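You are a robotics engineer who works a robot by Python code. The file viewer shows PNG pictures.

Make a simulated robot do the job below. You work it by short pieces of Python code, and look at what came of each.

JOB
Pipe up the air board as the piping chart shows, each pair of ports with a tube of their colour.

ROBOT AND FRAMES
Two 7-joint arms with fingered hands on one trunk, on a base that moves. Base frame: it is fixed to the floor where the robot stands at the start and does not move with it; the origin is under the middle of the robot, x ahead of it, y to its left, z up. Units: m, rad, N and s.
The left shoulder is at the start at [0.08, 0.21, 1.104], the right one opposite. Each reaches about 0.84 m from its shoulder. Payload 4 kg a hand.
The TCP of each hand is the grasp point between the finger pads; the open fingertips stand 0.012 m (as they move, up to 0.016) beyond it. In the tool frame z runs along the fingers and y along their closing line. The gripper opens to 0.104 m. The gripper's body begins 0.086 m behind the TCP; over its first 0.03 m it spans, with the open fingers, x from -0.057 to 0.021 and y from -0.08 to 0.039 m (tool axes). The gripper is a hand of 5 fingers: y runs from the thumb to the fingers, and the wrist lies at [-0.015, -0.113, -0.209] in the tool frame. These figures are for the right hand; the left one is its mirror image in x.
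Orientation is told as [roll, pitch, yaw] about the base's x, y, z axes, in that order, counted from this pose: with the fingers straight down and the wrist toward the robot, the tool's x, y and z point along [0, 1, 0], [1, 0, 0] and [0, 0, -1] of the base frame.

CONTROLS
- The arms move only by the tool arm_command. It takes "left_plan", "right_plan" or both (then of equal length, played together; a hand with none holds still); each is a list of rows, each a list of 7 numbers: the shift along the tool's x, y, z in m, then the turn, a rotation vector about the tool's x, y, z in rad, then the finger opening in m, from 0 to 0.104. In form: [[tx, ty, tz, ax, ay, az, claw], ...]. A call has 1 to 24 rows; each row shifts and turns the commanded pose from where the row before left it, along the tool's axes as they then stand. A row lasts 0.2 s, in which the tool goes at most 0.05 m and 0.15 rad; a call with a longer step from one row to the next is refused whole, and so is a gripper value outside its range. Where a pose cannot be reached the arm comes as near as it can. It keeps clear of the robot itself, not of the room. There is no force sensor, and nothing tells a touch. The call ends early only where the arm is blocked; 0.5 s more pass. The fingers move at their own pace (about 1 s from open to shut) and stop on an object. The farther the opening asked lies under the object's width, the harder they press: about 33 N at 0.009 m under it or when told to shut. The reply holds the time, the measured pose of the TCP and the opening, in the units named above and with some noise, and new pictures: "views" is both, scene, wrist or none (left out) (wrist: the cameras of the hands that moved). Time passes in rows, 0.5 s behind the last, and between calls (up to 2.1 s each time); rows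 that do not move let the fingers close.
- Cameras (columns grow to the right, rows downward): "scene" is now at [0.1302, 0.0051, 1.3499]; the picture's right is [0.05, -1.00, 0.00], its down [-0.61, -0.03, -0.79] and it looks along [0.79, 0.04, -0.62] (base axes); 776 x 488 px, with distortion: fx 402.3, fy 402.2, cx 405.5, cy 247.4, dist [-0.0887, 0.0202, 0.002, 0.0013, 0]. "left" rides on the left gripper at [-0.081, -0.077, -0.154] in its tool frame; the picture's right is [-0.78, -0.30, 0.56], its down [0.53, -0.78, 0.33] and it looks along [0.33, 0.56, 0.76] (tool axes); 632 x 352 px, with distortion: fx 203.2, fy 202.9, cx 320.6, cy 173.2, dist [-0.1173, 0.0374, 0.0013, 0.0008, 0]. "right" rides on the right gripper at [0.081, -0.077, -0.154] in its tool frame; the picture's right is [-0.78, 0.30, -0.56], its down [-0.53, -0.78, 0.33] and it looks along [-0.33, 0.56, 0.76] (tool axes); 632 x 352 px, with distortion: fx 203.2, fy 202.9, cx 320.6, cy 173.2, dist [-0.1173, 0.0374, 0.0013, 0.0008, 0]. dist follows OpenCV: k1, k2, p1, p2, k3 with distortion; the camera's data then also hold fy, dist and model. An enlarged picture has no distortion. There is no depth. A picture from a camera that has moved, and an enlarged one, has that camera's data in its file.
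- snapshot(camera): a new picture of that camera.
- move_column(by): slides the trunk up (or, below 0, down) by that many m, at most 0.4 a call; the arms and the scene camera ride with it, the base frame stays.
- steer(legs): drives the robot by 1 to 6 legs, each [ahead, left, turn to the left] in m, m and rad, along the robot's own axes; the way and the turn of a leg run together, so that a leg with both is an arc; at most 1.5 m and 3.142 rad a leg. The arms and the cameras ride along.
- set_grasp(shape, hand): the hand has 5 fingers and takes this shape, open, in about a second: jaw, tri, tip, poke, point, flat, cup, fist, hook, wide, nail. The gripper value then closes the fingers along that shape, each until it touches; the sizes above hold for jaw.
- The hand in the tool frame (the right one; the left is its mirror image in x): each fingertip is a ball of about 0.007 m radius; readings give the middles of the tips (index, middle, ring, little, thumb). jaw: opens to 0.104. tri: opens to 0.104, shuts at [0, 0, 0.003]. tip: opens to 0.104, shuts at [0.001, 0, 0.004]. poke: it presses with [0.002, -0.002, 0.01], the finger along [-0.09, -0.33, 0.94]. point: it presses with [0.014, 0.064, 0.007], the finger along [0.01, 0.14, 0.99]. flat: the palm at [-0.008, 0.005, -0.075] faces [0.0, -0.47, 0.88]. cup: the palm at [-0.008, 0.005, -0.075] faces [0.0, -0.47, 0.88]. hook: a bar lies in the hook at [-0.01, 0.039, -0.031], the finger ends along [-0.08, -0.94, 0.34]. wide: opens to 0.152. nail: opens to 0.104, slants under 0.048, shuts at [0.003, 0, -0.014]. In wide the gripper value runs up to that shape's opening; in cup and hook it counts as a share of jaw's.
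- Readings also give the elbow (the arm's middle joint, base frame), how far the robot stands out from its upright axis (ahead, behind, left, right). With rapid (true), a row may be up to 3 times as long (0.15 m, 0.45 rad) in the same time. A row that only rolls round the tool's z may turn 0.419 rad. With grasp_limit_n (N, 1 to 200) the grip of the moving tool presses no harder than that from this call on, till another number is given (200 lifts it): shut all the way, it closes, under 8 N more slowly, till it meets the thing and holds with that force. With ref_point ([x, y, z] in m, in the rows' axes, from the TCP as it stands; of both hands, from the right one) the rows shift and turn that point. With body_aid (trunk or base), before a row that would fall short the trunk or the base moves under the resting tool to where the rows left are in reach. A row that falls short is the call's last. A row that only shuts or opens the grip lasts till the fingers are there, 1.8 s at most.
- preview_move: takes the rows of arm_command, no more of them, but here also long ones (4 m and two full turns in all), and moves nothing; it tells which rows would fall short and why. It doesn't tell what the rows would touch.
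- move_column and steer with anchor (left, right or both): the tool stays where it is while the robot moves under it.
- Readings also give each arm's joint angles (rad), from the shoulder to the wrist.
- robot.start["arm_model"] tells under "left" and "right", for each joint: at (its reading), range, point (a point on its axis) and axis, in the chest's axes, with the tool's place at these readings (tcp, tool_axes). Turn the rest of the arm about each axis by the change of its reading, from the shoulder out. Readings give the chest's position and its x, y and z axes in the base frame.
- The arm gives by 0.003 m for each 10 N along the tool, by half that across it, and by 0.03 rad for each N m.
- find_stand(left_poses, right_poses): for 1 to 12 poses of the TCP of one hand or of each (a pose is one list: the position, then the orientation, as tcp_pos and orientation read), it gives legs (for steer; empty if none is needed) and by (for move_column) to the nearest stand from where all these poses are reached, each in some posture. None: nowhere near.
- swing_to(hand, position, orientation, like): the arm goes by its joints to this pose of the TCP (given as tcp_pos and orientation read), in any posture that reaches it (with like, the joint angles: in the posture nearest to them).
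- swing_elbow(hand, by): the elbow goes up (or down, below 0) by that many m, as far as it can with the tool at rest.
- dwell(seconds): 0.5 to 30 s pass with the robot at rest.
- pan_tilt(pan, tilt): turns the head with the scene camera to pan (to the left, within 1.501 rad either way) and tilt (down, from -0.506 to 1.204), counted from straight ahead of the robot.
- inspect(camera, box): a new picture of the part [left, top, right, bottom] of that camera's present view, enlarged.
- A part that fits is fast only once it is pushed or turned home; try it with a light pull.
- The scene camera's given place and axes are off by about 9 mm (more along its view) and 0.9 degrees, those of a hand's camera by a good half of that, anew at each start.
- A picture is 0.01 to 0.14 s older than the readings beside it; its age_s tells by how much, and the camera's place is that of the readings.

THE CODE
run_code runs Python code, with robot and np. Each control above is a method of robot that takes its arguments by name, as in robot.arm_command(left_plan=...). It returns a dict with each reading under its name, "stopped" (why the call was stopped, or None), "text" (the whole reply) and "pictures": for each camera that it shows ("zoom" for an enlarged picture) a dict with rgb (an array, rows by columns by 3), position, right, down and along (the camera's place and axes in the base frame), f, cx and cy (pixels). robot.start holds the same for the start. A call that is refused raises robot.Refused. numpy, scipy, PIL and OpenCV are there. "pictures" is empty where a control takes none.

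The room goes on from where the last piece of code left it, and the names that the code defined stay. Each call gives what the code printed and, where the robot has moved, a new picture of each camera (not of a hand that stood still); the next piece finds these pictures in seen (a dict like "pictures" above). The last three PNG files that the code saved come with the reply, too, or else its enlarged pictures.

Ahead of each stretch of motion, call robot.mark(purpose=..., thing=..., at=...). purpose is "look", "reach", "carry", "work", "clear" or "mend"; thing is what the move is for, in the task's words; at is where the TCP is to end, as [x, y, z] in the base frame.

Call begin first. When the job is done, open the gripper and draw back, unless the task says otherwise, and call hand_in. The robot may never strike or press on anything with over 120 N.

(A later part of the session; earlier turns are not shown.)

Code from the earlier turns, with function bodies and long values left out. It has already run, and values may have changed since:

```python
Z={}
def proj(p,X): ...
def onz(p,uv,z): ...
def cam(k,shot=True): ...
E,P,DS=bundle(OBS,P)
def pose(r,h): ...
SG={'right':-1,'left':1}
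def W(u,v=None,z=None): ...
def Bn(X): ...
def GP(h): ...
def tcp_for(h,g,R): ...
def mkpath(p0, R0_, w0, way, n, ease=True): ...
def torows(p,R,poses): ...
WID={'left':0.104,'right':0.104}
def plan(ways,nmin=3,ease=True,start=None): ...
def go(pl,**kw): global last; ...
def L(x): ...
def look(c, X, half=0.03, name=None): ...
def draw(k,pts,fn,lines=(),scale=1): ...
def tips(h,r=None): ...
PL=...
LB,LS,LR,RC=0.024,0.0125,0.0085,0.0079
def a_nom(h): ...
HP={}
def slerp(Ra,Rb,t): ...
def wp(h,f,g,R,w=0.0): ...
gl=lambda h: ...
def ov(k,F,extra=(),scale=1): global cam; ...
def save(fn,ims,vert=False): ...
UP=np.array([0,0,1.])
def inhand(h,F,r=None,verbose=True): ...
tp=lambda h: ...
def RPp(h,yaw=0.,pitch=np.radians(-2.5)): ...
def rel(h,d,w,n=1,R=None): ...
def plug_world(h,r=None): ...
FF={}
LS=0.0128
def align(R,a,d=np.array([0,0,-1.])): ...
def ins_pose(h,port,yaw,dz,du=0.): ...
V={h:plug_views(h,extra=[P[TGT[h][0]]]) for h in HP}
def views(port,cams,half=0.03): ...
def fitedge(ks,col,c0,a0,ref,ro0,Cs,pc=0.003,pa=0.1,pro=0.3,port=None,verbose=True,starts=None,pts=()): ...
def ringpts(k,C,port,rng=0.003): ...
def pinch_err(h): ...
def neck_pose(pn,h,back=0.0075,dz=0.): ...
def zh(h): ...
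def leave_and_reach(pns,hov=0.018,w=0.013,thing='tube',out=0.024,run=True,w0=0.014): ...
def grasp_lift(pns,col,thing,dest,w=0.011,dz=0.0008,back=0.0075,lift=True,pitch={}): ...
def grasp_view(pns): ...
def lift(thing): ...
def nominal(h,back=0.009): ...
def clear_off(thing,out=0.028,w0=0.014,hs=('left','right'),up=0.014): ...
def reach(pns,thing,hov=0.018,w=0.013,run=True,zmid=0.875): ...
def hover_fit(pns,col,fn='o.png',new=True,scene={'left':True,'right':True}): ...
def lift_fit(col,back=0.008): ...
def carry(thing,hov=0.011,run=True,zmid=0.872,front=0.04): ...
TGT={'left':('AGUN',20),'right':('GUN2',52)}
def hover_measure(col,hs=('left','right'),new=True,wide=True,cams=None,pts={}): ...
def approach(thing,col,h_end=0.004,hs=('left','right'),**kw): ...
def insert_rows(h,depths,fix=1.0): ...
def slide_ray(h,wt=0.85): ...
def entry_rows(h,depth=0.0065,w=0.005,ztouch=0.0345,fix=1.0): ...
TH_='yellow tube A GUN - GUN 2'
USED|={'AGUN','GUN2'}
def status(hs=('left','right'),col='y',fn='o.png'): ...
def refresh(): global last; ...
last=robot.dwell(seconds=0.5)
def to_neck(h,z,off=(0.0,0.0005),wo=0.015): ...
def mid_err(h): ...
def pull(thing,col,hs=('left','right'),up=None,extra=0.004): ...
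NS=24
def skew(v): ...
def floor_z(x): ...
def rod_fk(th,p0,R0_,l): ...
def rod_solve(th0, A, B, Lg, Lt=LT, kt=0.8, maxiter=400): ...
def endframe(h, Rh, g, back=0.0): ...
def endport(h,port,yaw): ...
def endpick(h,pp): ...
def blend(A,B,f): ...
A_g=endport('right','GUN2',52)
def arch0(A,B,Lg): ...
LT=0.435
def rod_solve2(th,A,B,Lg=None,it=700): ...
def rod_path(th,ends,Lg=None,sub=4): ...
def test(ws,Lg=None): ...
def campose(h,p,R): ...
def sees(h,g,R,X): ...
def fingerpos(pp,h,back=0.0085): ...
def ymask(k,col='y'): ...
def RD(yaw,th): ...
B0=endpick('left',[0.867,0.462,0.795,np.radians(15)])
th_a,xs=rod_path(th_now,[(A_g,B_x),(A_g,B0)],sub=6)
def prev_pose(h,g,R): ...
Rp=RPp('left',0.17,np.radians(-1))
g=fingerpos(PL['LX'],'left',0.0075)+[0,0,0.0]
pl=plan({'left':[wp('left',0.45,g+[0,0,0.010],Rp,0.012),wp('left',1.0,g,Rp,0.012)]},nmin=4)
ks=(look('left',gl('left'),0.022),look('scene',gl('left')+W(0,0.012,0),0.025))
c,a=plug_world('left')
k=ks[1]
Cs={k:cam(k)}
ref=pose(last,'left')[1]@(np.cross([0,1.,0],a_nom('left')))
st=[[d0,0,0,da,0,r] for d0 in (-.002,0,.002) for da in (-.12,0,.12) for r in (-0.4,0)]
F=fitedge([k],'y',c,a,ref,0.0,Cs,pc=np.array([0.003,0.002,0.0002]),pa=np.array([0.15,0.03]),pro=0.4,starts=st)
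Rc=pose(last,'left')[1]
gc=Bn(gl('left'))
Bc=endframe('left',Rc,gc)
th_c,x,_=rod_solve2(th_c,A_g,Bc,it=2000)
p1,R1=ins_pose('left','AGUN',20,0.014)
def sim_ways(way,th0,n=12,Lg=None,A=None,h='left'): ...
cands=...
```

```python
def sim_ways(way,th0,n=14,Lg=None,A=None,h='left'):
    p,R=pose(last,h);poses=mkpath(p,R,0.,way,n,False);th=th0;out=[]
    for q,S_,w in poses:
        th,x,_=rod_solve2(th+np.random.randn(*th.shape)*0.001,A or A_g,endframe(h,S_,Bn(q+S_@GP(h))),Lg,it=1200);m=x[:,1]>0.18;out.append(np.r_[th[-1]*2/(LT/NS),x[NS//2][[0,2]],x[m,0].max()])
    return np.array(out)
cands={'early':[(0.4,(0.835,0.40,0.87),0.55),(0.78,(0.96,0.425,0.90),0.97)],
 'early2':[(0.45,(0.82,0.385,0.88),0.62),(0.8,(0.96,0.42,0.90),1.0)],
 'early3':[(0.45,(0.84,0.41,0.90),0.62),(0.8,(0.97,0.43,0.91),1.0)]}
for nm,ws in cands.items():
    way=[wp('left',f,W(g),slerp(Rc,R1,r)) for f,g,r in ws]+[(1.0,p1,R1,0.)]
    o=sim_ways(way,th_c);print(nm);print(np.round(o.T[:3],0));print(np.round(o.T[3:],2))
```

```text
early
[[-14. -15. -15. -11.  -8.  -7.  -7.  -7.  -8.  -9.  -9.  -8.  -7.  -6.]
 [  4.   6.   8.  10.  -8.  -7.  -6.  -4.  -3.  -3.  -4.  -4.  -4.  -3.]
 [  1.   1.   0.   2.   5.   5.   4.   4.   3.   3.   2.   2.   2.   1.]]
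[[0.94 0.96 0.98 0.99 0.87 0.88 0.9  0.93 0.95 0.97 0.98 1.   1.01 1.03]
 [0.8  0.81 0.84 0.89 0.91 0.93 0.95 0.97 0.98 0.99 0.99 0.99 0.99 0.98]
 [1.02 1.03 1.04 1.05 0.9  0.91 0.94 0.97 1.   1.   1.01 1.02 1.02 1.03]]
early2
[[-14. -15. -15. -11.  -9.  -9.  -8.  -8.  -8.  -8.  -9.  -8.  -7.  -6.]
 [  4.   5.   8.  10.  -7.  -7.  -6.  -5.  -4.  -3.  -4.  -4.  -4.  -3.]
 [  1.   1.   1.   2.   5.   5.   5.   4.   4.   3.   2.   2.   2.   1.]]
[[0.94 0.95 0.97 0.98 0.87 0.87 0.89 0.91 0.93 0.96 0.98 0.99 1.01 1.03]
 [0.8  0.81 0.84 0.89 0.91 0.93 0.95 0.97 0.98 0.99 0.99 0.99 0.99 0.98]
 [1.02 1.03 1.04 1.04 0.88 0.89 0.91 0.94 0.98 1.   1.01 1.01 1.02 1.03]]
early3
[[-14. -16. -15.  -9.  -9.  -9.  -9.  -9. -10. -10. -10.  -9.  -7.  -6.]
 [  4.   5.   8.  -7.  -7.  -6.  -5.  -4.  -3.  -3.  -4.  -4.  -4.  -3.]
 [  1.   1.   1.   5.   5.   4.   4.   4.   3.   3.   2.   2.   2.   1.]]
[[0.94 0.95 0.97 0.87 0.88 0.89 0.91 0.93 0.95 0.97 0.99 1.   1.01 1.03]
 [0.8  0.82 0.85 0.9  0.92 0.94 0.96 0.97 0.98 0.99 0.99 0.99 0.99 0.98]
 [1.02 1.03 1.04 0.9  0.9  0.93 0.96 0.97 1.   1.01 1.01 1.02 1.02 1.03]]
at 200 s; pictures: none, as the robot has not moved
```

```python
ws=[(0.47,(0.84,0.41,0.895),0.64),(0.8,(0.975,0.43,0.90),1.0)]
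ways={'left':[wp('left',f,W(g),slerp(Rc,R1,r)) for f,g,r in ws]+[(1.0,p1,R1,0.)]}
pl=plan(ways,nmin=16);print(len(pl['left_plan']))
t=robot.preview_move(**pl)['text'];print(t[:t.find('left fingertips')])
if t.startswith('every'):
    robot.mark(purpose='carry',thing=TH_,at=L(p1));go(pl)
    hover_measure('y',hs=('left',))
```

```text
20
every row is in reach

t 204.0 stopped None
left pinch [1.0314 0.4317 0.859 ] ori [-45.9  -0.1  20. ] w 0.0002 q [-0.335, 0.89, 0.595, 1.07, 0.127, -1.03, 0.337] tips [-0.0005, 0.0074, 0.005] [0.0005, -0.0098, 0.0044]
right pinch [0.974  0.1096 0.8761] ori [ 46.4  -0.1 -28.1] w 0.0128 q [-0.119, 0.773, 0.672, 1.377, 0.243, -1.297, 0.222] tips [0.001, 0.014, 0.0039] [-0.0003, -0.015, 0.0032]
chest [0.3056 0.3526 1.1043]
s_330 ring pts 74 / 72 shift mm [-0.11 -0.24]
r_331 ring pts 74 / 72 shift mm [-2.61 -0.36]
inl 176/213 roll -30 others [(173, 0.0), (172, 0.0), (169, 0.6)]
left pivot -1.2 side 2.7 roll -30 tips (along,up,side) mm [[-5.3, 1.1, 8.7], [-5.9, 2.2, -8.4]]
  >> left AGUN tip offset mm [ 1.84  2.6  13.36] axis tilt deg [ 3.1 -0. ]
at 204 s; pictures: scene, left, o.png
```

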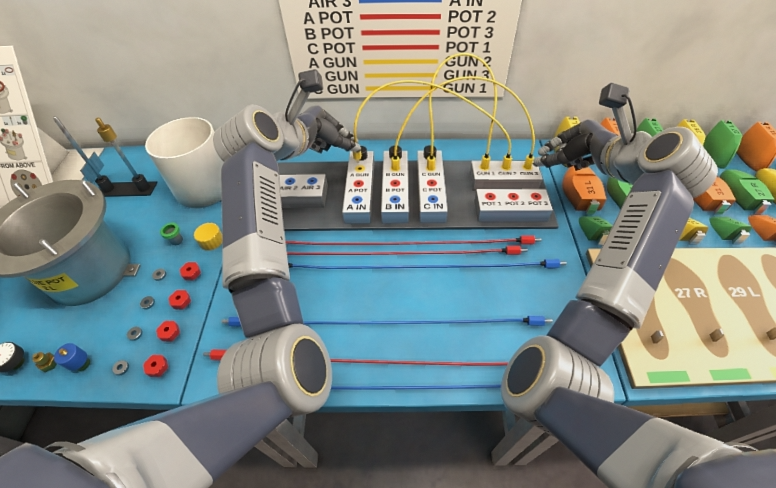

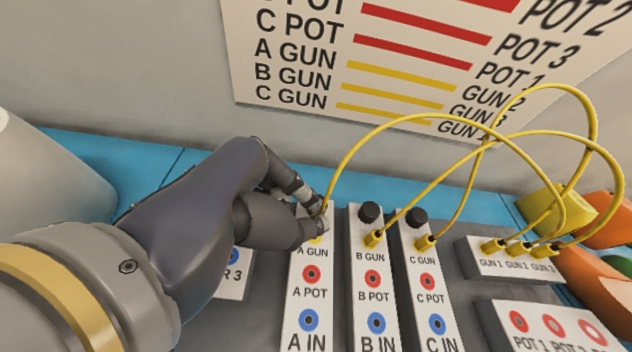

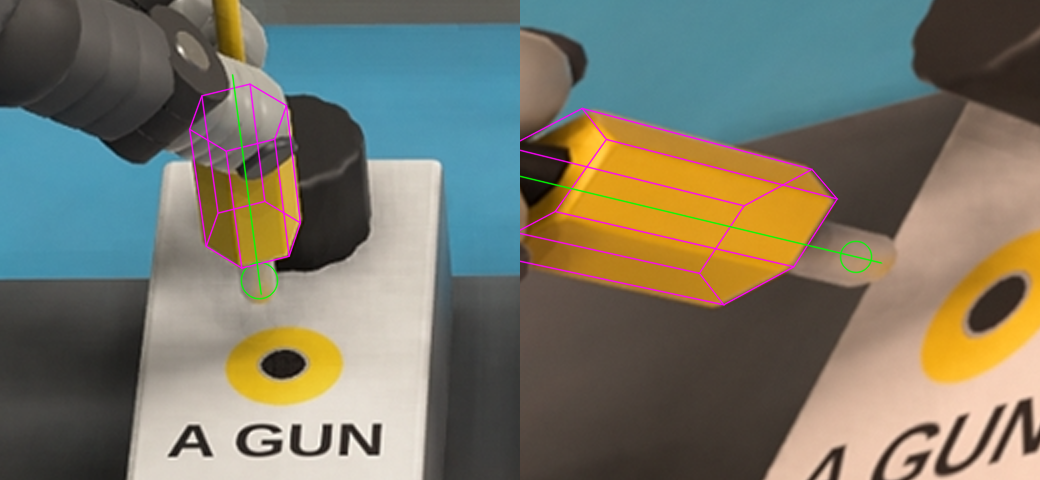

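```python
approach(TH_,'y',h_end=0.004,hs=('left',));print(pinch_err('left')*1000)
```

```text
t 205.0 stopped None
left pinch [1.0325 0.4281 0.8502] ori [-44.9   2.7  20. ] w 0.0002 q [-0.325, 0.913, 0.59, 1.021, 0.094, -1.051, 0.367] tips [-0.0005, 0.0074, 0.005] [0.0005, -0.0098, 0.0044]
right pinch [0.9741 0.1096 0.8762] ori [ 46.4  -0.1 -28.1] w 0.0128 q [-0.119, 0.773, 0.672, 1.377, 0.243, -1.297, 0.222] tips [0.001, 0.014, 0.0039] [-0.0003, -0.015, 0.0032]
chest [0.3056 0.3526 1.1043]
s_332 ring pts 67 / 65 shift mm [-0.1 -0.2]
r_333 ring pts 66 / 65 shift mm [-0.48 -0.12]
inl 167/218 roll -31 others [(167, 0.0), (167, 0.0), (167, 0.0)]
left pivot 0.7 side 4.8 roll -31 tips (along,up,side) mm [[-5.0, 1.0, 9.4], [-6.1, 2.1, -7.8]]
  >> left AGUN tip offset mm [1.03 0.77 4.48] axis tilt deg [1.4 2.5]
[ 0.2262  0.6777 46.872 ]
at 205 s; pictures: scene, left, o.png
```

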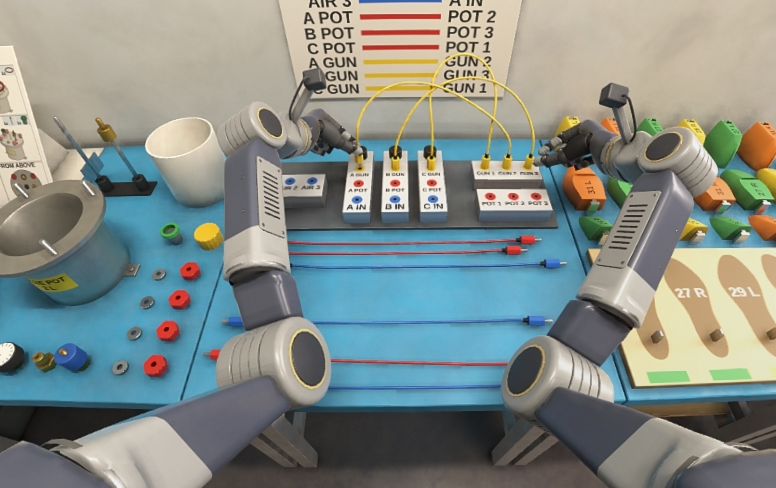

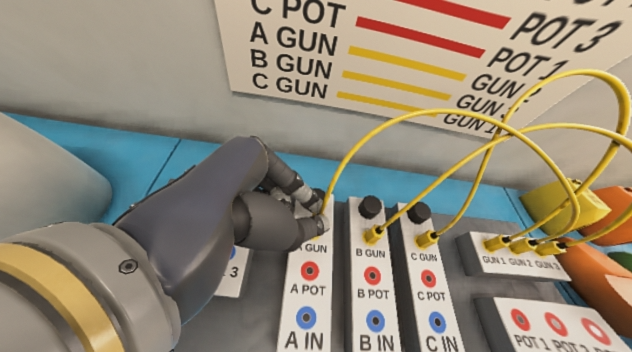

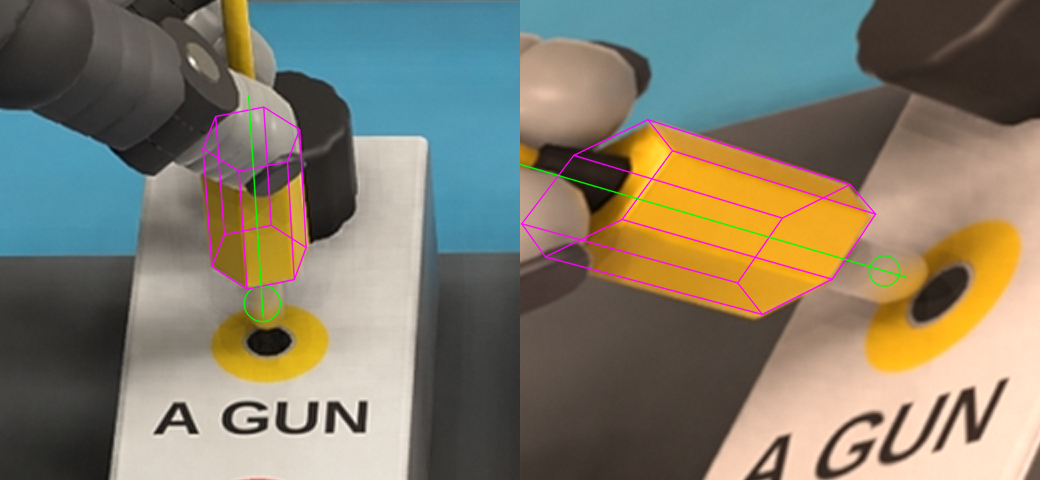

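```python
CMDZ={}
def entry_rows(h,depth=0.0085,fix=0.6):
    p,R=pose(last,h);F=FF[h];t=F['c']+F['a']*(LB+LS);port=P[TGT[h][0]];z=(t-port)[2]
    R1=slerp(R,align(R,HP[h][1]),fix);tt=R.T@(t-p)
    poses=[(port+[0,0,d]-R1@tt,R1,0.) for d in (min(z,0.004)*0.6,0.0,-depth*0.45,-depth)]
    ti,tb=tips(h);m=R.T@((ti+tb)/2-p);g=poses[-1][0]+R1@m-port;CMDZ[h]=g[2]
    print(h,'commanded pinch-port mm',(Bn(g)*1000).round(1))
    return torows(p,R,poses)
def enter(thing,col,hs=('left','right'),**kw):
    global USED
    pl={h+'_plan':entry_rows(h,**kw) for h in hs}
    robot.mark(purpose='work',thing=thing,at=L(P[TGT[hs[-1]][0]]+[0,0,0.034]))
    go(pl,grasp_limit_n=5);USED|={TGT[h][0] for h in hs};status(hs,col=col)
def press(thing,col,hs=('left','right'),zc=0.0185,lat={},N=10):
    pl={h+'_plan':rel(h,[*lat.get(h,(0,0)),zc-CMDZ[h]],0.0,5) for h in hs}
    for h in hs: CMDZ[h]=zc
    robot.mark(purpose='work',thing=thing,at=L(P[TGT[hs[-1]][0]]+[0,0,0.029]))
    go(pl,grasp_limit_n=N);status(hs,col=col)
enter(TH_,'y',('left',))
```

```text
left commanded pinch-port mm [-0.2  1.  33.9]
t 206.3 stopped None
left pinch [1.0324 0.4294 0.8391] ori [-46.1   4.2  20. ] w 0.0002 q [-0.312, 0.909, 0.602, 0.988, 0.12, -1.038, 0.358] tips [-0.0005, 0.0074, 0.005] [0.0005, -0.0098, 0.0044]
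right pinch [0.9737 0.1095 0.8763] ori [ 46.4  -0.1 -28.1] w 0.0128 q [-0.119, 0.773, 0.672, 1.375, 0.243, -1.297, 0.22] tips [0.001, 0.014, 0.0039] [-0.0003, -0.015, 0.0032]
chest [0.306  0.3539 1.1032]
left pinch-port (read) mm [ 0.1  1.9 35.9]
inl 172/207 roll -30 others [(169, 0.4), (165, 0.5), (165, 0.5)]
  >> AGUN gap mm 7.3 top leans (u,v) deg [1.7 0.9] tip off [-0.5 -0.1]
at 206 s; pictures: scene, left, o.png
```

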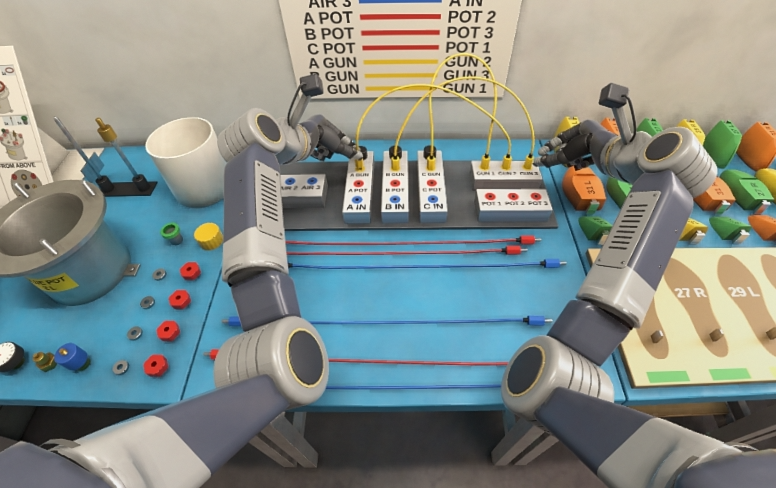

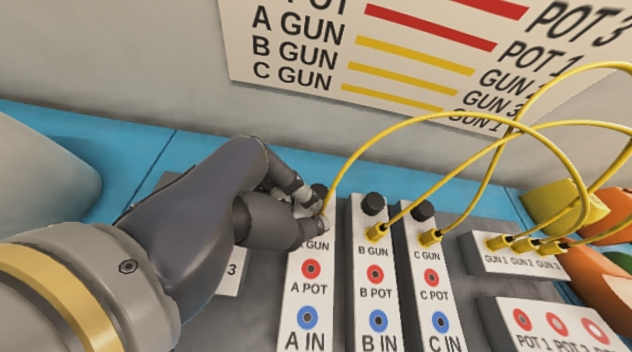

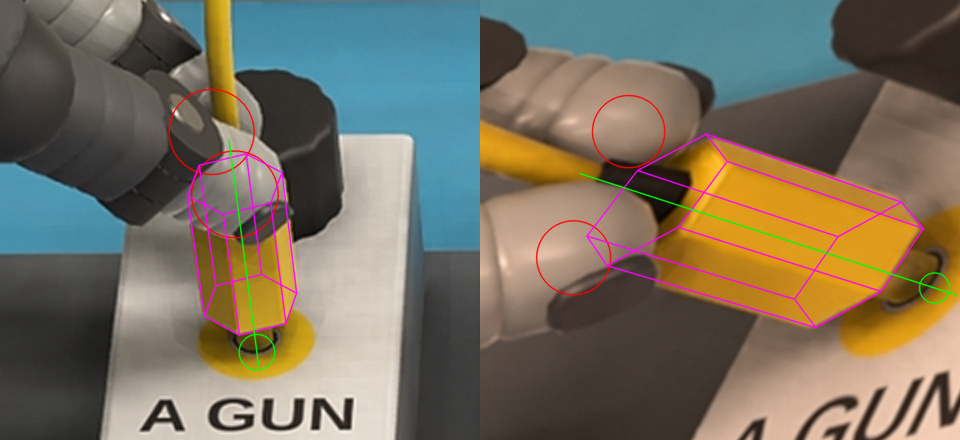

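```python
press(TH_,'y',('left',),zc=0.0175,lat={'left':(0,-0.0008)})
```

```text
t 207.8 stopped None
left pinch [1.0326 0.4288 0.8295] ori [-46.6   3.8  20.1] w 0.0002 q [-0.309, 0.895, 0.604, 0.965, 0.141, -1.0, 0.34] tips [-0.0023, 0.0062, 0.0049] [0.0011, -0.0103, 0.004]
right pinch [0.9727 0.1109 0.8765] ori [ 46.4  -0.2 -28.1] w 0.0128 q [-0.119, 0.773, 0.672, 1.372, 0.243, -1.295, 0.22] tips [0.001, 0.014, 0.0039] [-0.0003, -0.015, 0.0032]
chest [0.3034 0.3526 1.1035]
left pinch-port (read) mm [-0.4  0.8 26.9]
inl 161/195 roll -32 others [(159, 0.0), (157, 0.0), (157, 0.1)]
  >> AGUN gap mm 0.2 top leans (u,v) deg [ 1.3 -0.1] tip off [-0.2 -0.1]
at 208 s; pictures: scene, left, o.png
```

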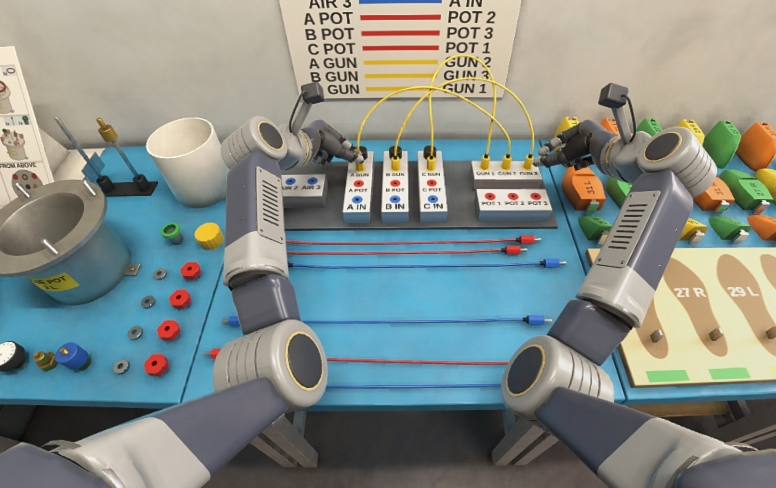

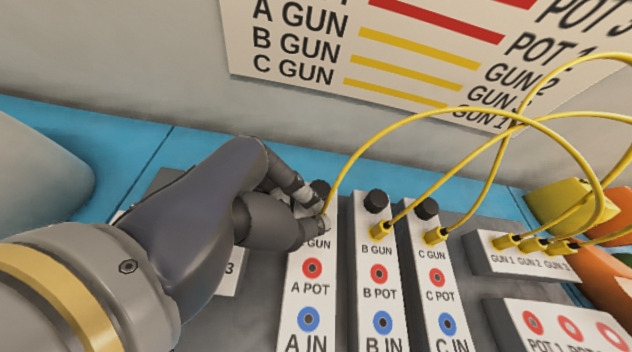

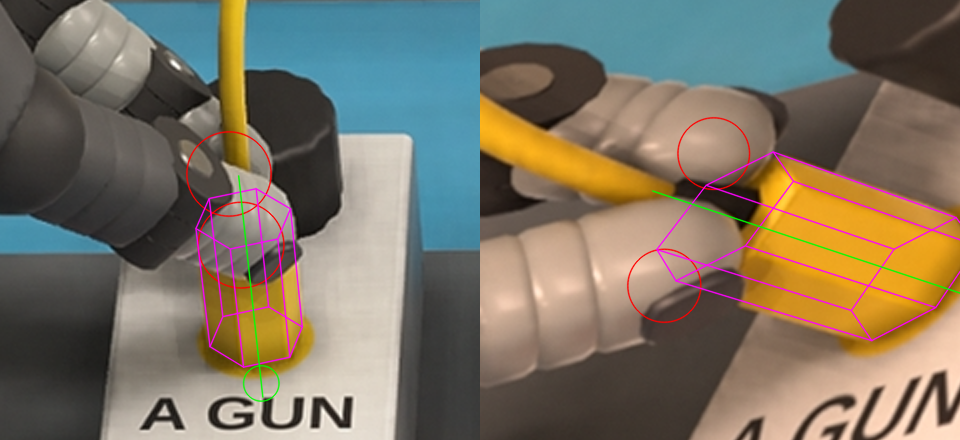

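```python
pull(TH_,'y',('left',),up={'left':0.011})
for pn,(u,v) in {'L1':(0.879,0.571),'L2':(0.856,0.600),'R1':(0.879,0.14),'R2':(0.856,0.167)}.items(): PL.setdefault(pn,np.array([u,v,0.7675,0.]))
kR=look('scene',W(0.86,0.135,0.7675),0.05)
for pn in ('R1','R2'): print(pn,PL[pn])
for pn in ('L1','L2','L3'): print(pn,PL[pn])
save('l.png',[Z[kR]['rgb']]);print(kR)
```

```text
t 209.1 stopped None
left pinch [1.0328 0.4281 0.8333] ori [-45.7   4.2  20. ] w 0.0002 q [-0.312, 0.902, 0.599, 0.979, 0.124, -1.028, 0.354] tips [-0.0023, 0.0062, 0.0049] [0.0009, -0.01, 0.0043]
right pinch [0.9743 0.1111 0.8772] ori [ 46.4  -0.1 -28.1] w 0.0128 q [-0.119, 0.773, 0.672, 1.377, 0.243, -1.299, 0.222] tips [0.001, 0.014, 0.0039] [-0.0003, -0.015, 0.0032]
chest [0.3063 0.3533 1.1033]
left pinch-port (read) mm [ 0.   0.  30.7]
inl 173/208 roll -32 others [(169, 0.0), (168, 0.0), (168, 0.0)]
  >> AGUN gap mm 0.2 top leans (u,v) deg [ 0.7 -0.7] tip off [-0.2 -0. ]
R1 [0.879  0.14   0.7675 0.    ]
R2 [0.856  0.167  0.7675 0.    ]
L1 [0.879  0.571  0.7675 0.    ]
L2 [0.856  0.6    0.7675 0.    ]
Traceback (most recent call last):
  File "code144", line 5, in <module>
    for pn in ('L1','L2','L3'): print(pn,PL[pn])
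                                         ~~^^^^
KeyError: 'L3'
at 209 s; pictures: scene, o.png
```

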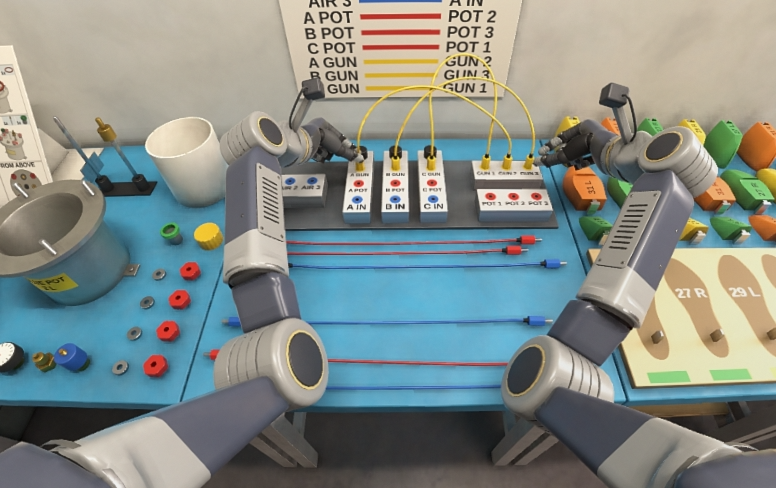

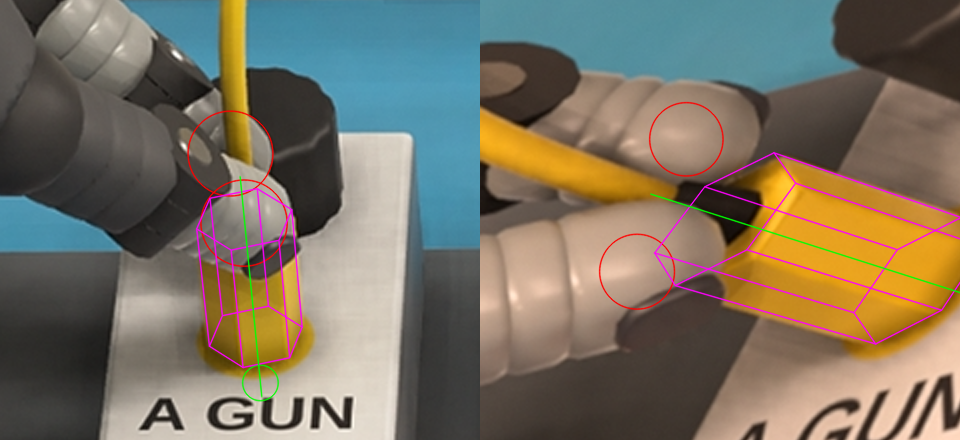

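```python
def fit_bench(pn,k,col,guess=None):
    if guess is not None: PL[pn]=np.array([guess[0],guess[1],0.7675,0.])
    pp=PL[pn];side=1 if pn[0]=='L' else -1;c=W(pp[0],pp[1],0.7675);a=W(np.sin(pp[3]),side*np.cos(pp[3]),0);Cs={k:cam(k)}
    best=None
    st=[[d0,d1,0,0,0,0] for d0 in (-.004,-.002,0,.002,.004) for d1 in (-.003,0,.003)]
    F=fitedge([k],col,c,a,UP,0.,Cs,pc=np.array([0.006,0.006,0.00002]),pa=np.array([0.06,0.001]),pro=0.003,starts=st,verbose=False)
    cc=onz(Cs[k],proj(Cs[k],F['c']),0.7675);F['c']=cc
    PL[pn]=np.r_[Bn(cc),np.arcsin(Bn(F['a'])[0])];print(pn,PL[pn]);return F
def ovs(k,Fs):
    keep=Z[k]['rgb']
    try:
        for F in Fs: im=ov(k,F);Z[k]=dict(Z[k],rgb=im)
    finally: Z[k]=dict(Z[k],rgb=keep)
    return im
FLs=[fit_bench('L1','s_311','r',(0.881,0.571)),fit_bench('L2','s_311','r',(0.857,0.600)),fit_bench('L3','s_311','b',(0.826,0.539))]
FRs=[fit_bench('R1',kR,'r',(0.879,0.138)),fit_bench('R2',kR,'r',(0.856,0.165)),fit_bench('R3',kR,'b',(0.827,0.106))]
save('l.png',[ovs('s_311',FLs),ovs(kR,FRs)],vert=True)
```

```text
L1 [0.8797 0.5702 0.7675 0.0039]
L2 [ 0.8566  0.5995  0.7675 -0.003 ]
L3 [0.8284 0.5383 0.7675 0.0443]
R1 [ 0.8794  0.1356  0.7675 -0.0011]
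R2 [ 0.8568  0.1673  0.7675 -0.0011]
R3 [0.8284 0.1061 0.7675 0.0068]
at 209 s; pictures: l.png
```

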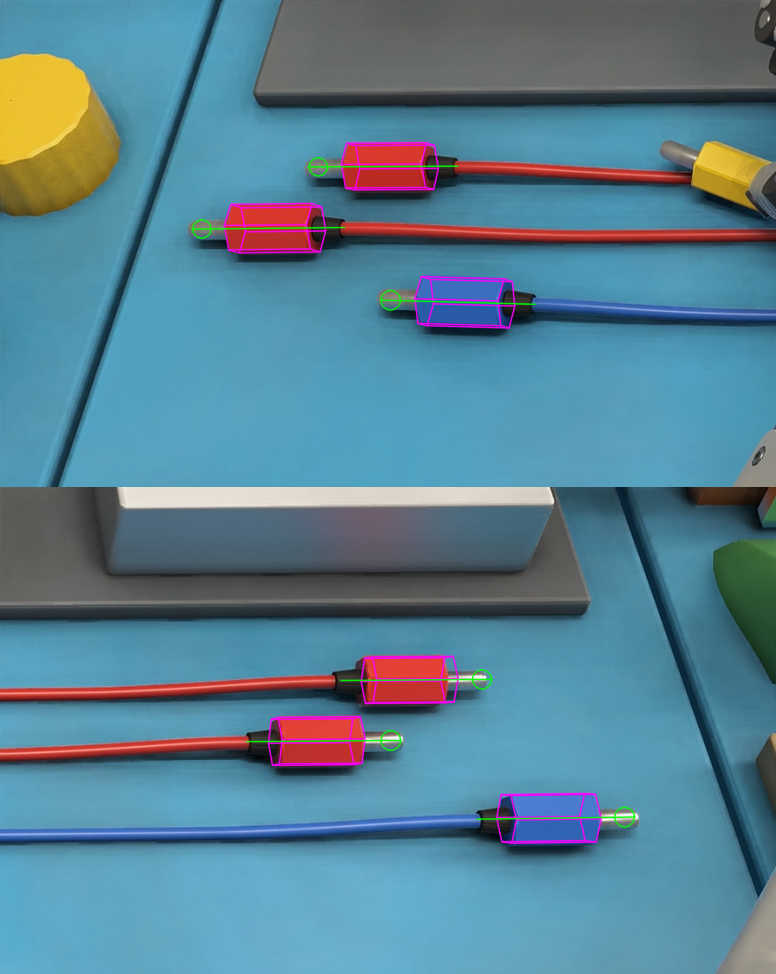

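```python
PL['R1'][1]=0.1378;PL['L3'][3]=0.
def arch(pl_,yl,pr_,yr,Lg=None):
    A=endport('right',pr_,yr);B=endport('left',pl_,yl)
    th=np.zeros((NS+1,3));ax=A[1].T@np.array([-1.,0,0]);th[:]=ax*np.pi/NS;th[0]/=2;th[-1]/=2
    for i in range(4): th,x,E_=rod_solve2(th+np.random.randn(*th.shape)*0.001,A,B,Lg,it=1500)
    return x
for pl_,pr_,ys in (('CPOT','POT1',((15,15),(25,25),(30,15),(15,30),(30,30),(0,0))),('BPOT','POT3',((20,20),(30,20))),('APOT','POT2',((20,52),)),('AIR3','AIN',((15,25),(25,25),(5,30))),('AIR1','BIN',((15,25),(15,35))),('AIR2','CIN',((52,25),))):
    for yl,yr in ys:
        print(pl_,pr_,yl,yr,[arch(pl_,yl,pr_,yr,Lg)[NS//2].round(3) for Lg in (0.102,0.11)])
```

```text
CPOT POT1 15 15 [array([0.856, 0.271, 0.955]), array([1.048, 0.119, 0.903])]
CPOT POT1 25 25 [array([0.856, 0.271, 0.955]), array([1.048, 0.119, 0.903])]
CPOT POT1 30 15 [array([1.035, 0.108, 0.851]), array([1.053, 0.129, 0.92 ])]
CPOT POT1 15 30 [array([0.997, 0.103, 0.825]), array([0.971, 0.241, 1.014])]
CPOT POT1 30 30 [array([1.02 , 0.105, 0.838]), array([0.97 , 0.241, 1.014])]
CPOT POT1 0 0 [array([1.02 , 0.105, 0.838]), array([1.048, 0.119, 0.903])]
BPOT POT3 20 20 [array([0.971, 0.231, 0.978]), array([0.971, 0.231, 0.979])]
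BPOT POT3 30 20 [array([0.97 , 0.231, 0.978]), array([0.971, 0.231, 0.979])]
APOT POT2 20 52 [array([0.971, 0.286, 0.967]), array([0.971, 0.286, 0.968])]
AIR3 AIN 15 25 [array([0.943, 0.613, 0.851]), array([0.921, 0.597, 0.922])]
AIR3 AIN 25 25 [array([0.934, 0.612, 0.858]), array([0.917, 0.591, 0.932])]
AIR3 AIN 5 30 [array([0.959, 0.612, 0.839]), array([0.929, 0.605, 0.904])]
AIR1 BIN 15 25 [array([0.971, 0.479, 0.983]), array([0.973, 0.479, 0.984])]
AIR1 BIN 15 35 [array([0.973, 0.479, 0.983]), array([0.973, 0.479, 0.984])]
AIR2 CIN 52 25 [array([0.971, 0.424, 0.973]), array([0.972, 0.424, 0.974])]
at 209 s; pictures: none, as the robot has not moved
```

```python
def reach2(pns,thing,clear=('left','right'),hov=0.018,w=0.012,run=True,zmid=0.872,out=0.028,up=0.014,umid=None):
    ways={}
    for h in ('left','right'):
        g0=gl(h);R=pose(last,h)[1];g,Re=neck_pose(pns[h],h)
        if h in clear:
            d=-zh(h)*out+[0,0,up];mid=Bn((g0+d)*0.42+g*0.58);mid[2]=zmid;mid[1]+=SG[h]*0.008
            if umid: mid[0]=min(mid[0],umid)
            ways[h]=[wp(h,0.045,g0,R,w),wp(h,0.24,g0+d,slerp(R,Re,0.04),w),wp(h,0.66,W(mid),slerp(R,Re,0.58),w),wp(h,1.0,g+[0,0,hov],Re,w)]
        else:
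            mid=Bn(g0*0.42+g*0.58);mid[2]=zmid-0.012;mid[1]+=SG[h]*0.012
            ways[h]=[wp(h,0.56,W(mid),slerp(R,Re,0.58),w),wp(h,1.0,g+[0,0,hov],Re,w)]
    pl=plan(ways,nmin=14)
    for k in pl:
        for r_ in pl[k]: r_[6]=w
    n=len(pl['left_plan']);print(n)
    if n>24: return pl
    t=robot.preview_move(**pl)['text'];print(t[:t.find('left fingertips')])
    if not run or not t.startswith('every'): return pl
    robot.mark(purpose='reach',thing=thing,at=L(ways['right'][-1][1]))
    return go(pl)
PL['L2o']=PL['L2'].copy();PL['L2'][1]-=0.065
PNS={'left':'L2','right':'R2'};TH_='red tube C POT - POT 1'
pl=reach2(PNS,TH_,clear=('left',),run=False)
print(np.round(pl['left_plan'],3)[:8])
```

```text
22
every row is in reach

[[-0.    -0.     0.    -0.    -0.    -0.     0.012]
 [ 0.     0.     0.     0.     0.     0.     0.012]
 [ 0.     0.    -0.    -0.     0.     0.     0.012]
 [ 0.001  0.    -0.004 -0.     0.007  0.002  0.012]
 [ 0.003  0.001 -0.01  -0.001  0.018  0.004  0.012]
 [ 0.004  0.    -0.011 -0.002  0.025  0.006  0.012]
 [ 0.004 -0.002 -0.009 -0.002  0.036  0.009  0.012]
 [ 0.005 -0.006 -0.009 -0.004  0.073  0.018  0.012]]
at 209 s; pictures: scene
```

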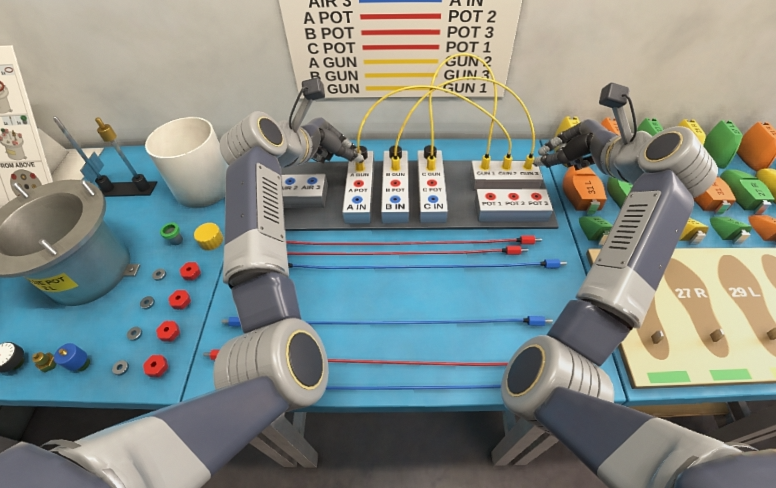

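```python
PL['L2']=PL['L2o'].copy()
r=reach2(PNS,TH_,clear=('left',))
hover_fit(PNS,'r')
```

```text
22
every row is in reach

t 213.9 stopped None
left pinch [0.8547 0.5923 0.7861] ori [43.5 -1.1  0.3] w 0.0126 q [-0.267, 0.407, -0.038, 1.543, -0.794, -1.393, -0.037] tips [-0.0013, 0.013, 0.0047] [0.0004, -0.014, 0.0025]
right pinch [0.8568 0.1756 0.7857] ori [-44.1  -0.9   0.2] w 0.0113 q [-0.417, 0.469, -0.035, 1.45, -0.864, -1.475, 0.07] tips [0.0004, 0.0125, 0.004] [0.0004, -0.0139, 0.0031]
chest [0.3065 0.3527 1.1042]
inl 68/71 roll 2 others [(63, 0.0), (63, 0.0), (63, 0.0)]
inl 36/48 roll 1 others [(31, 10.1), (29, 1.3), (28, 0.2)]
L2 [ 0.8561  0.5996  0.7673 -0.003 ] scene [0.8566 0.5996 0.7675] slide 0.998
inl 74/77 roll -4 others [(68, 0.0), (68, 0.0), (68, 0.0)]
inl 32/37 roll -0 others [(26, 0.4), (25, 0.2), (25, 0.6)]
R2 [ 0.8557  0.1673  0.7683 -0.0027] scene [0.8568 0.1673 0.7675] slide 0.997
at 214 s; pictures: scene, right, left, o.png
```

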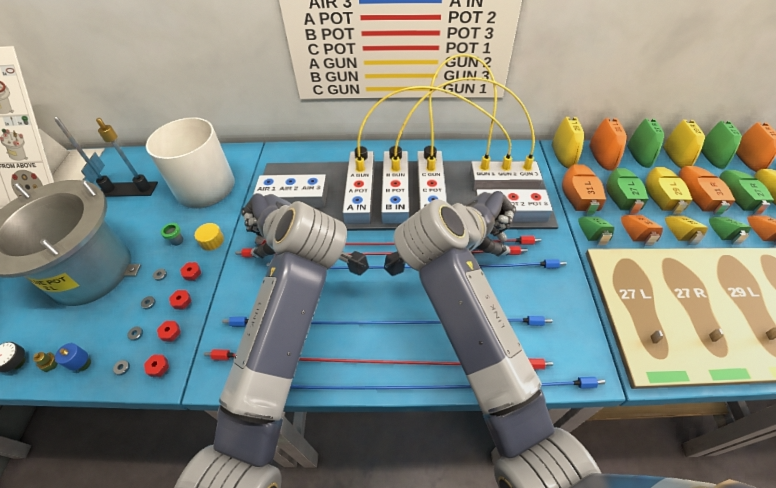

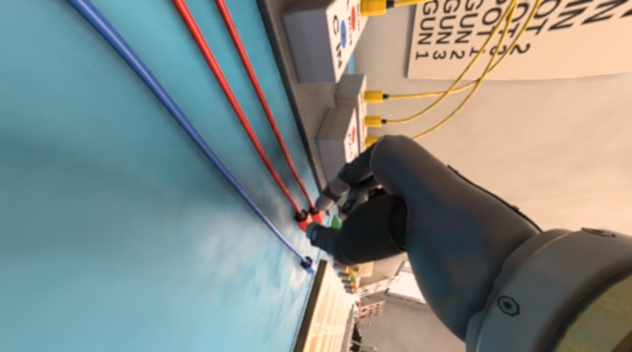

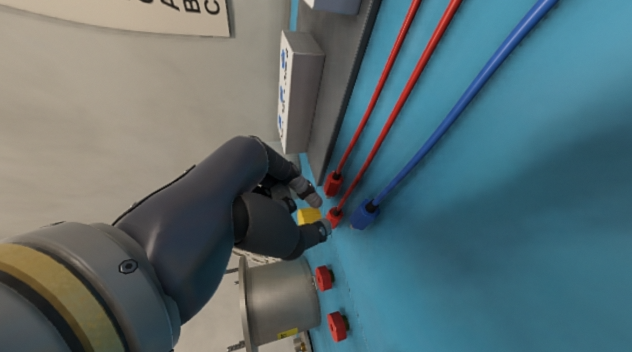

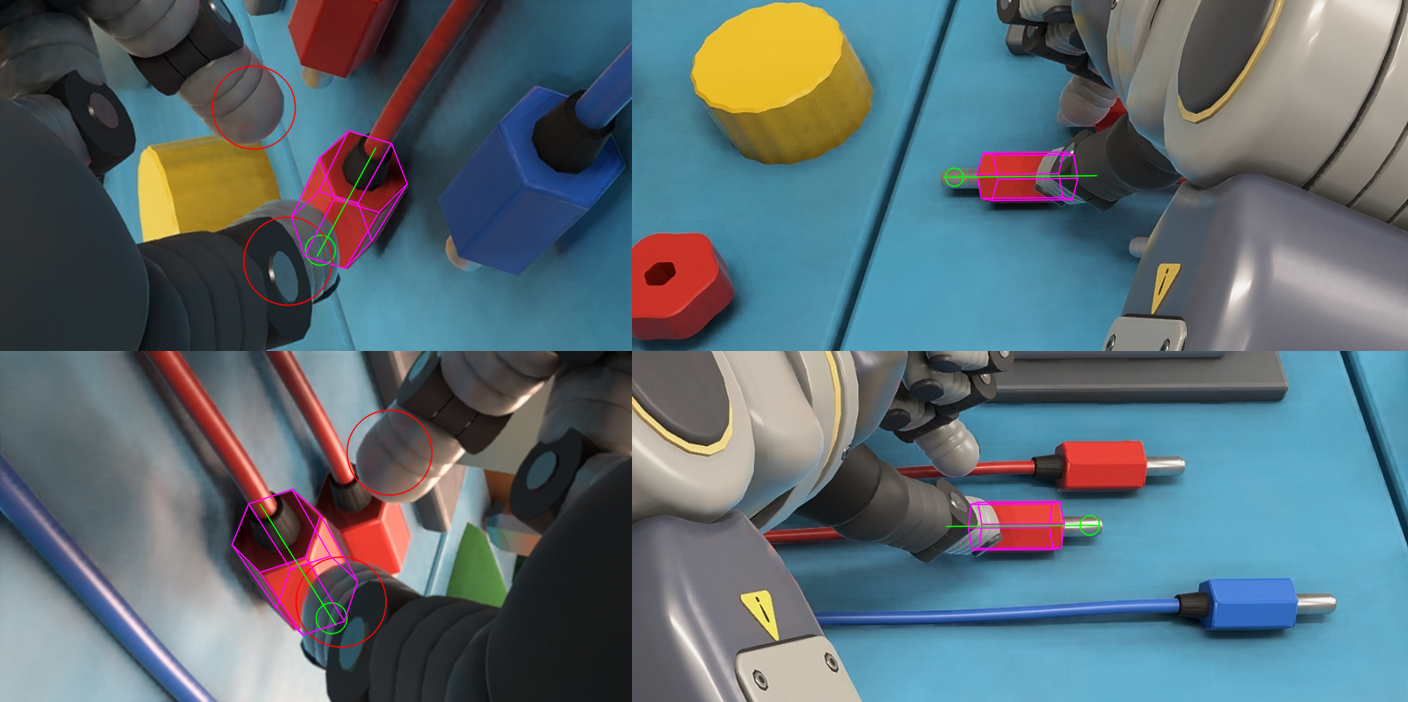

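```python
def grasp(pns,thing,hs=('left','right'),w=0.011,dz=0.0001,back=0.0075):
    ways={};gs={}
    for h in hs:
        pp=PL[pns[h]];side=SG[h];R=RPp(h,-side*pp[3],np.radians(-1))
        g=fingerpos(pp,h,back)+[0,0,dz];gs[h]=g
        ways[h]=[wp(h,0.45,g+[0,0,0.010],slerp(pose(last,h)[1],R,0.9),w),wp(h,1.0,g,R,w)]
    pl=plan(ways,nmin=4)
    for k in pl:
        ww=w if abs(w-WID[k[:-5]])>=0.003 else WID[k[:-5]]
        for r_ in pl[k]: r_[6]=ww
        pl[k]+=[[0,0,0,0,0,0,0.0]]*2
    robot.mark(purpose='reach',thing=thing,at=L(ways[hs[-1]][-1][1]))
    r=go(pl,grasp_limit_n=5)
    for h in gs: print(h,'off target mm',(Bn(gl(h)-gs[h])*1000).round(1),'tips apart',round(np.linalg.norm(np.subtract(*tips(h)))*1000,1))
    gview(hs)
def gview(hs=('left','right')):
    ims=[]
    for h in hs:
        a=look(h,gl(h),0.024);b=look('scene',gl(h)+W(0,SG[h]*0.012,0),0.028);V[h]=(a,b)
        ims.append(np.concatenate([draw(a,tp(h),None,[],1),draw(b,tp(h),None,[],1)[68:419]],1))
    save('o.png',ims,vert=True)
grasp(PNS,TH_,hs=('right',),w=0.009)
```

```text
t 216.8 stopped None
left pinch [0.8547 0.5926 0.7863] ori [43.5 -1.1  0.4] w 0.0126 q [-0.267, 0.408, -0.037, 1.543, -0.792, -1.393, -0.037] tips [-0.0013, 0.013, 0.0047] [0.0004, -0.014, 0.0025]
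right pinch [0.8556 0.1746 0.77  ] ori [-44.   -1.   -0.3] w 0.0 q [-0.415, 0.449, -0.035, 1.421, -0.871, -1.445, 0.115] tips [0.0012, 0.0089, 0.0039] [0.0001, -0.0067, 0.002]
chest [0.3063 0.3529 1.1043]
right off target mm [-0.2 -0.2  1.6] tips apart 15.8
at 217 s; pictures: scene, right, o.png
```

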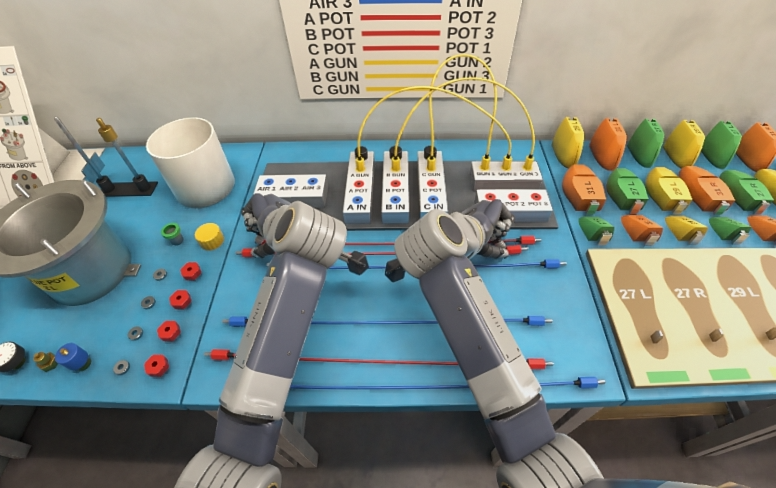

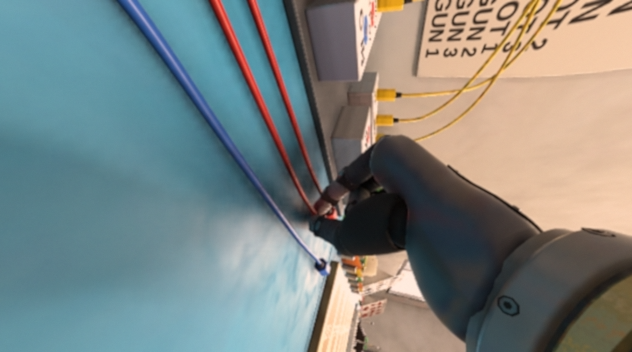

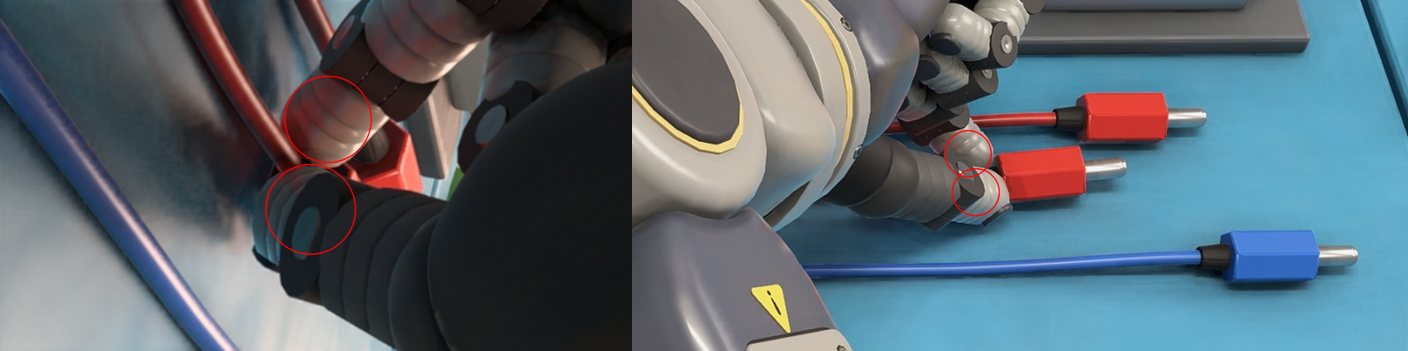

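```python
robot.mark(purpose='carry',thing=TH_,at=L(np.array(last['right_tcp_pos'])+[0,0,0.02]))
go({'right_plan':rel('right',[0,0,0.004],0.0)+rel('right',[0,-0.002,0.017],0.0,3)});gview(('right',))
print(round(np.linalg.norm(np.subtract(*tips('right')))*1000,1))
```

```text
t 217.9 stopped None
left pinch [0.8549 0.5924 0.7863] ori [43.5 -1.1  0.4] w 0.0126 q [-0.267, 0.408, -0.037, 1.543, -0.792, -1.393, -0.037] tips [-0.0013, 0.013, 0.0047] [0.0004, -0.014, 0.0025]
right pinch [0.856  0.172  0.7891] ori [-43.8  -0.9  -0.4] w 0.0014 q [-0.41, 0.473, -0.031, 1.459, -0.862, -1.48, 0.063] tips [0.0024, 0.0091, 0.0038] [0.0001, -0.0067, 0.002]
chest [0.3065 0.3527 1.1042]
16.1
at 218 s; pictures: scene, right, o.png
```

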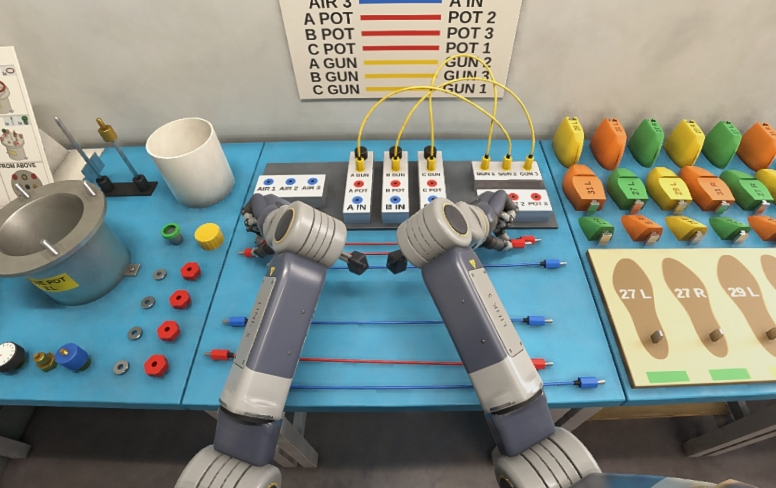

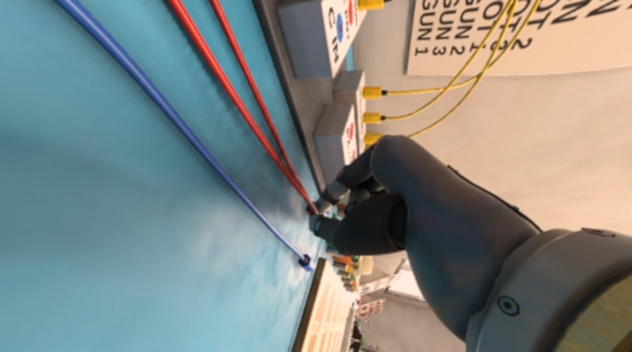

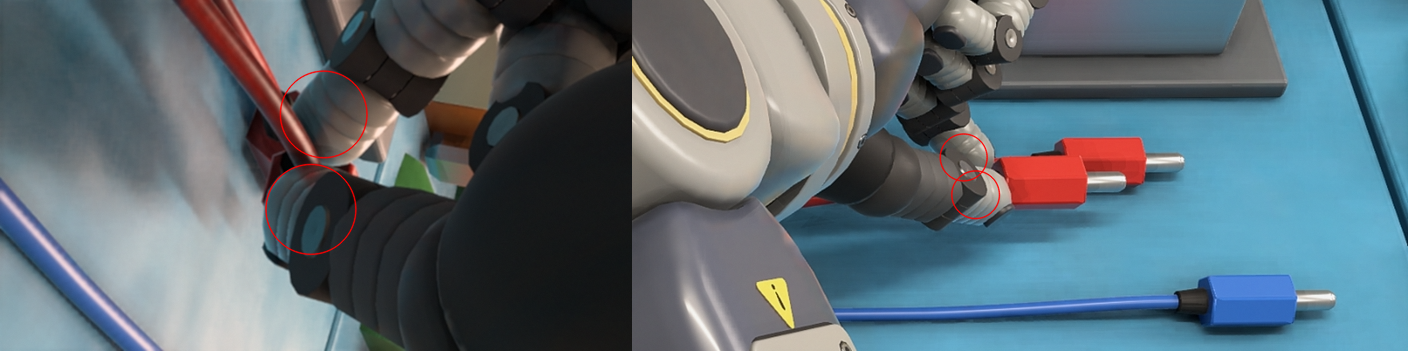

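```python
prof=np.array([0.1,0.22,0.28,0.26,0.14])
pl={h+'_plan':sum([rel(h,[0,-d*f,0],w) for f in prof],[]) for h,d,w in (('right',0.062,0.0),('left',0.065,0.012))}
robot.mark(purpose='carry',thing=TH_,at=L(np.array(last['right_tcp_pos'])+W(0,-0.062,0)))
go(pl)
PL['L2'][1]-=0.0655
def hover_fit(pns,col,fn='o.png',hs=('left','right')):
    ims=[]
    for h in hs:
        pn=pns[h];side=SG[h];pp=PL[pn].copy();c=W(pp[:3]);a=W(np.sin(pp[3]),side*np.cos(pp[3]),0)
        V[h]=(look(h,[c,gl(h)],0.022),look('scene',c+a*0.012,0.03))
        ks=V[h];Cs={k:cam(k) for k in ks};c[2]=0.7675
        st=[[d0,d1,0,0,0,0] for d0 in (-.003,-.0015,0,.0015,.003) for d1 in (-.002,0,.002)]
        Fs=fitedge(ks[1:],col,c,a,UP,0.,Cs,pc=np.array([0.004,0.003,0.00003]),pa=np.array([0.06,0.002]),pro=0.005,starts=st)
        Fs['c']=onz(Cs[ks[1]],proj(Cs[ks[1]],Fs['c']),0.7675)
        st=[[0,d1,d2,0,0,0] for d1 in (-.002,0,.002) for d2 in (-.0015,0,.0015)]
        F=fitedge(ks[:1],col,Fs['c'],Fs['a'],UP,0.,Cs,pc=np.array([0.0006,0.003,0.002]),pa=np.array([0.015,0.01]),pro=0.02,starts=st)
        o=Cs[ks[0]]['position'];d=F['c']-o;t=((Fs['c']-o)@Fs['a'])/(d@Fs['a']);cc=o+d*t
        PL[pn]=np.r_[Bn(cc),np.arcsin(Bn(Fs['a'])[0])];print(pn,PL[pn],'scene',Bn(Fs['c']),'slide',round(t,3))
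        ims.append(np.concatenate([ov(ks[0],dict(F,c=cc),tp(h)),ov(ks[1],Fs)[68:419]],1))
    save(fn,ims,vert=True)
hover_fit(PNS,'r',hs=('left',))
```

```text
t 219.4 stopped None
left pinch [0.8553 0.5254 0.7869] ori [43.5 -1.1  0.4] w 0.0126 q [-0.391, 0.482, -0.093, 1.442, -0.846, -1.501, 0.098] tips [-0.0013, 0.013, 0.0047] [0.0004, -0.014, 0.0025]
right pinch [0.8547 0.1092 0.7895] ori [-43.8  -0.9  -0.3] w 0.0014 q [-0.295, 0.401, 0.016, 1.559, -0.806, -1.384, -0.065] tips [0.0024, 0.0091, 0.0038] [0.0001, -0.0067, 0.002]
chest [0.3065 0.3524 1.1042]
inl 73/76 roll 2 others [(68, 0.0), (68, 0.0), (68, 0.0)]
inl 37/54 roll 1 others [(35, 7.4), (33, 0.2), (33, 0.0)]
L2 [0.8568 0.5336 0.7675 0.0056] scene [0.8569 0.5336 0.7675] slide 0.998
at 219 s; pictures: scene, right, left, o.png
```

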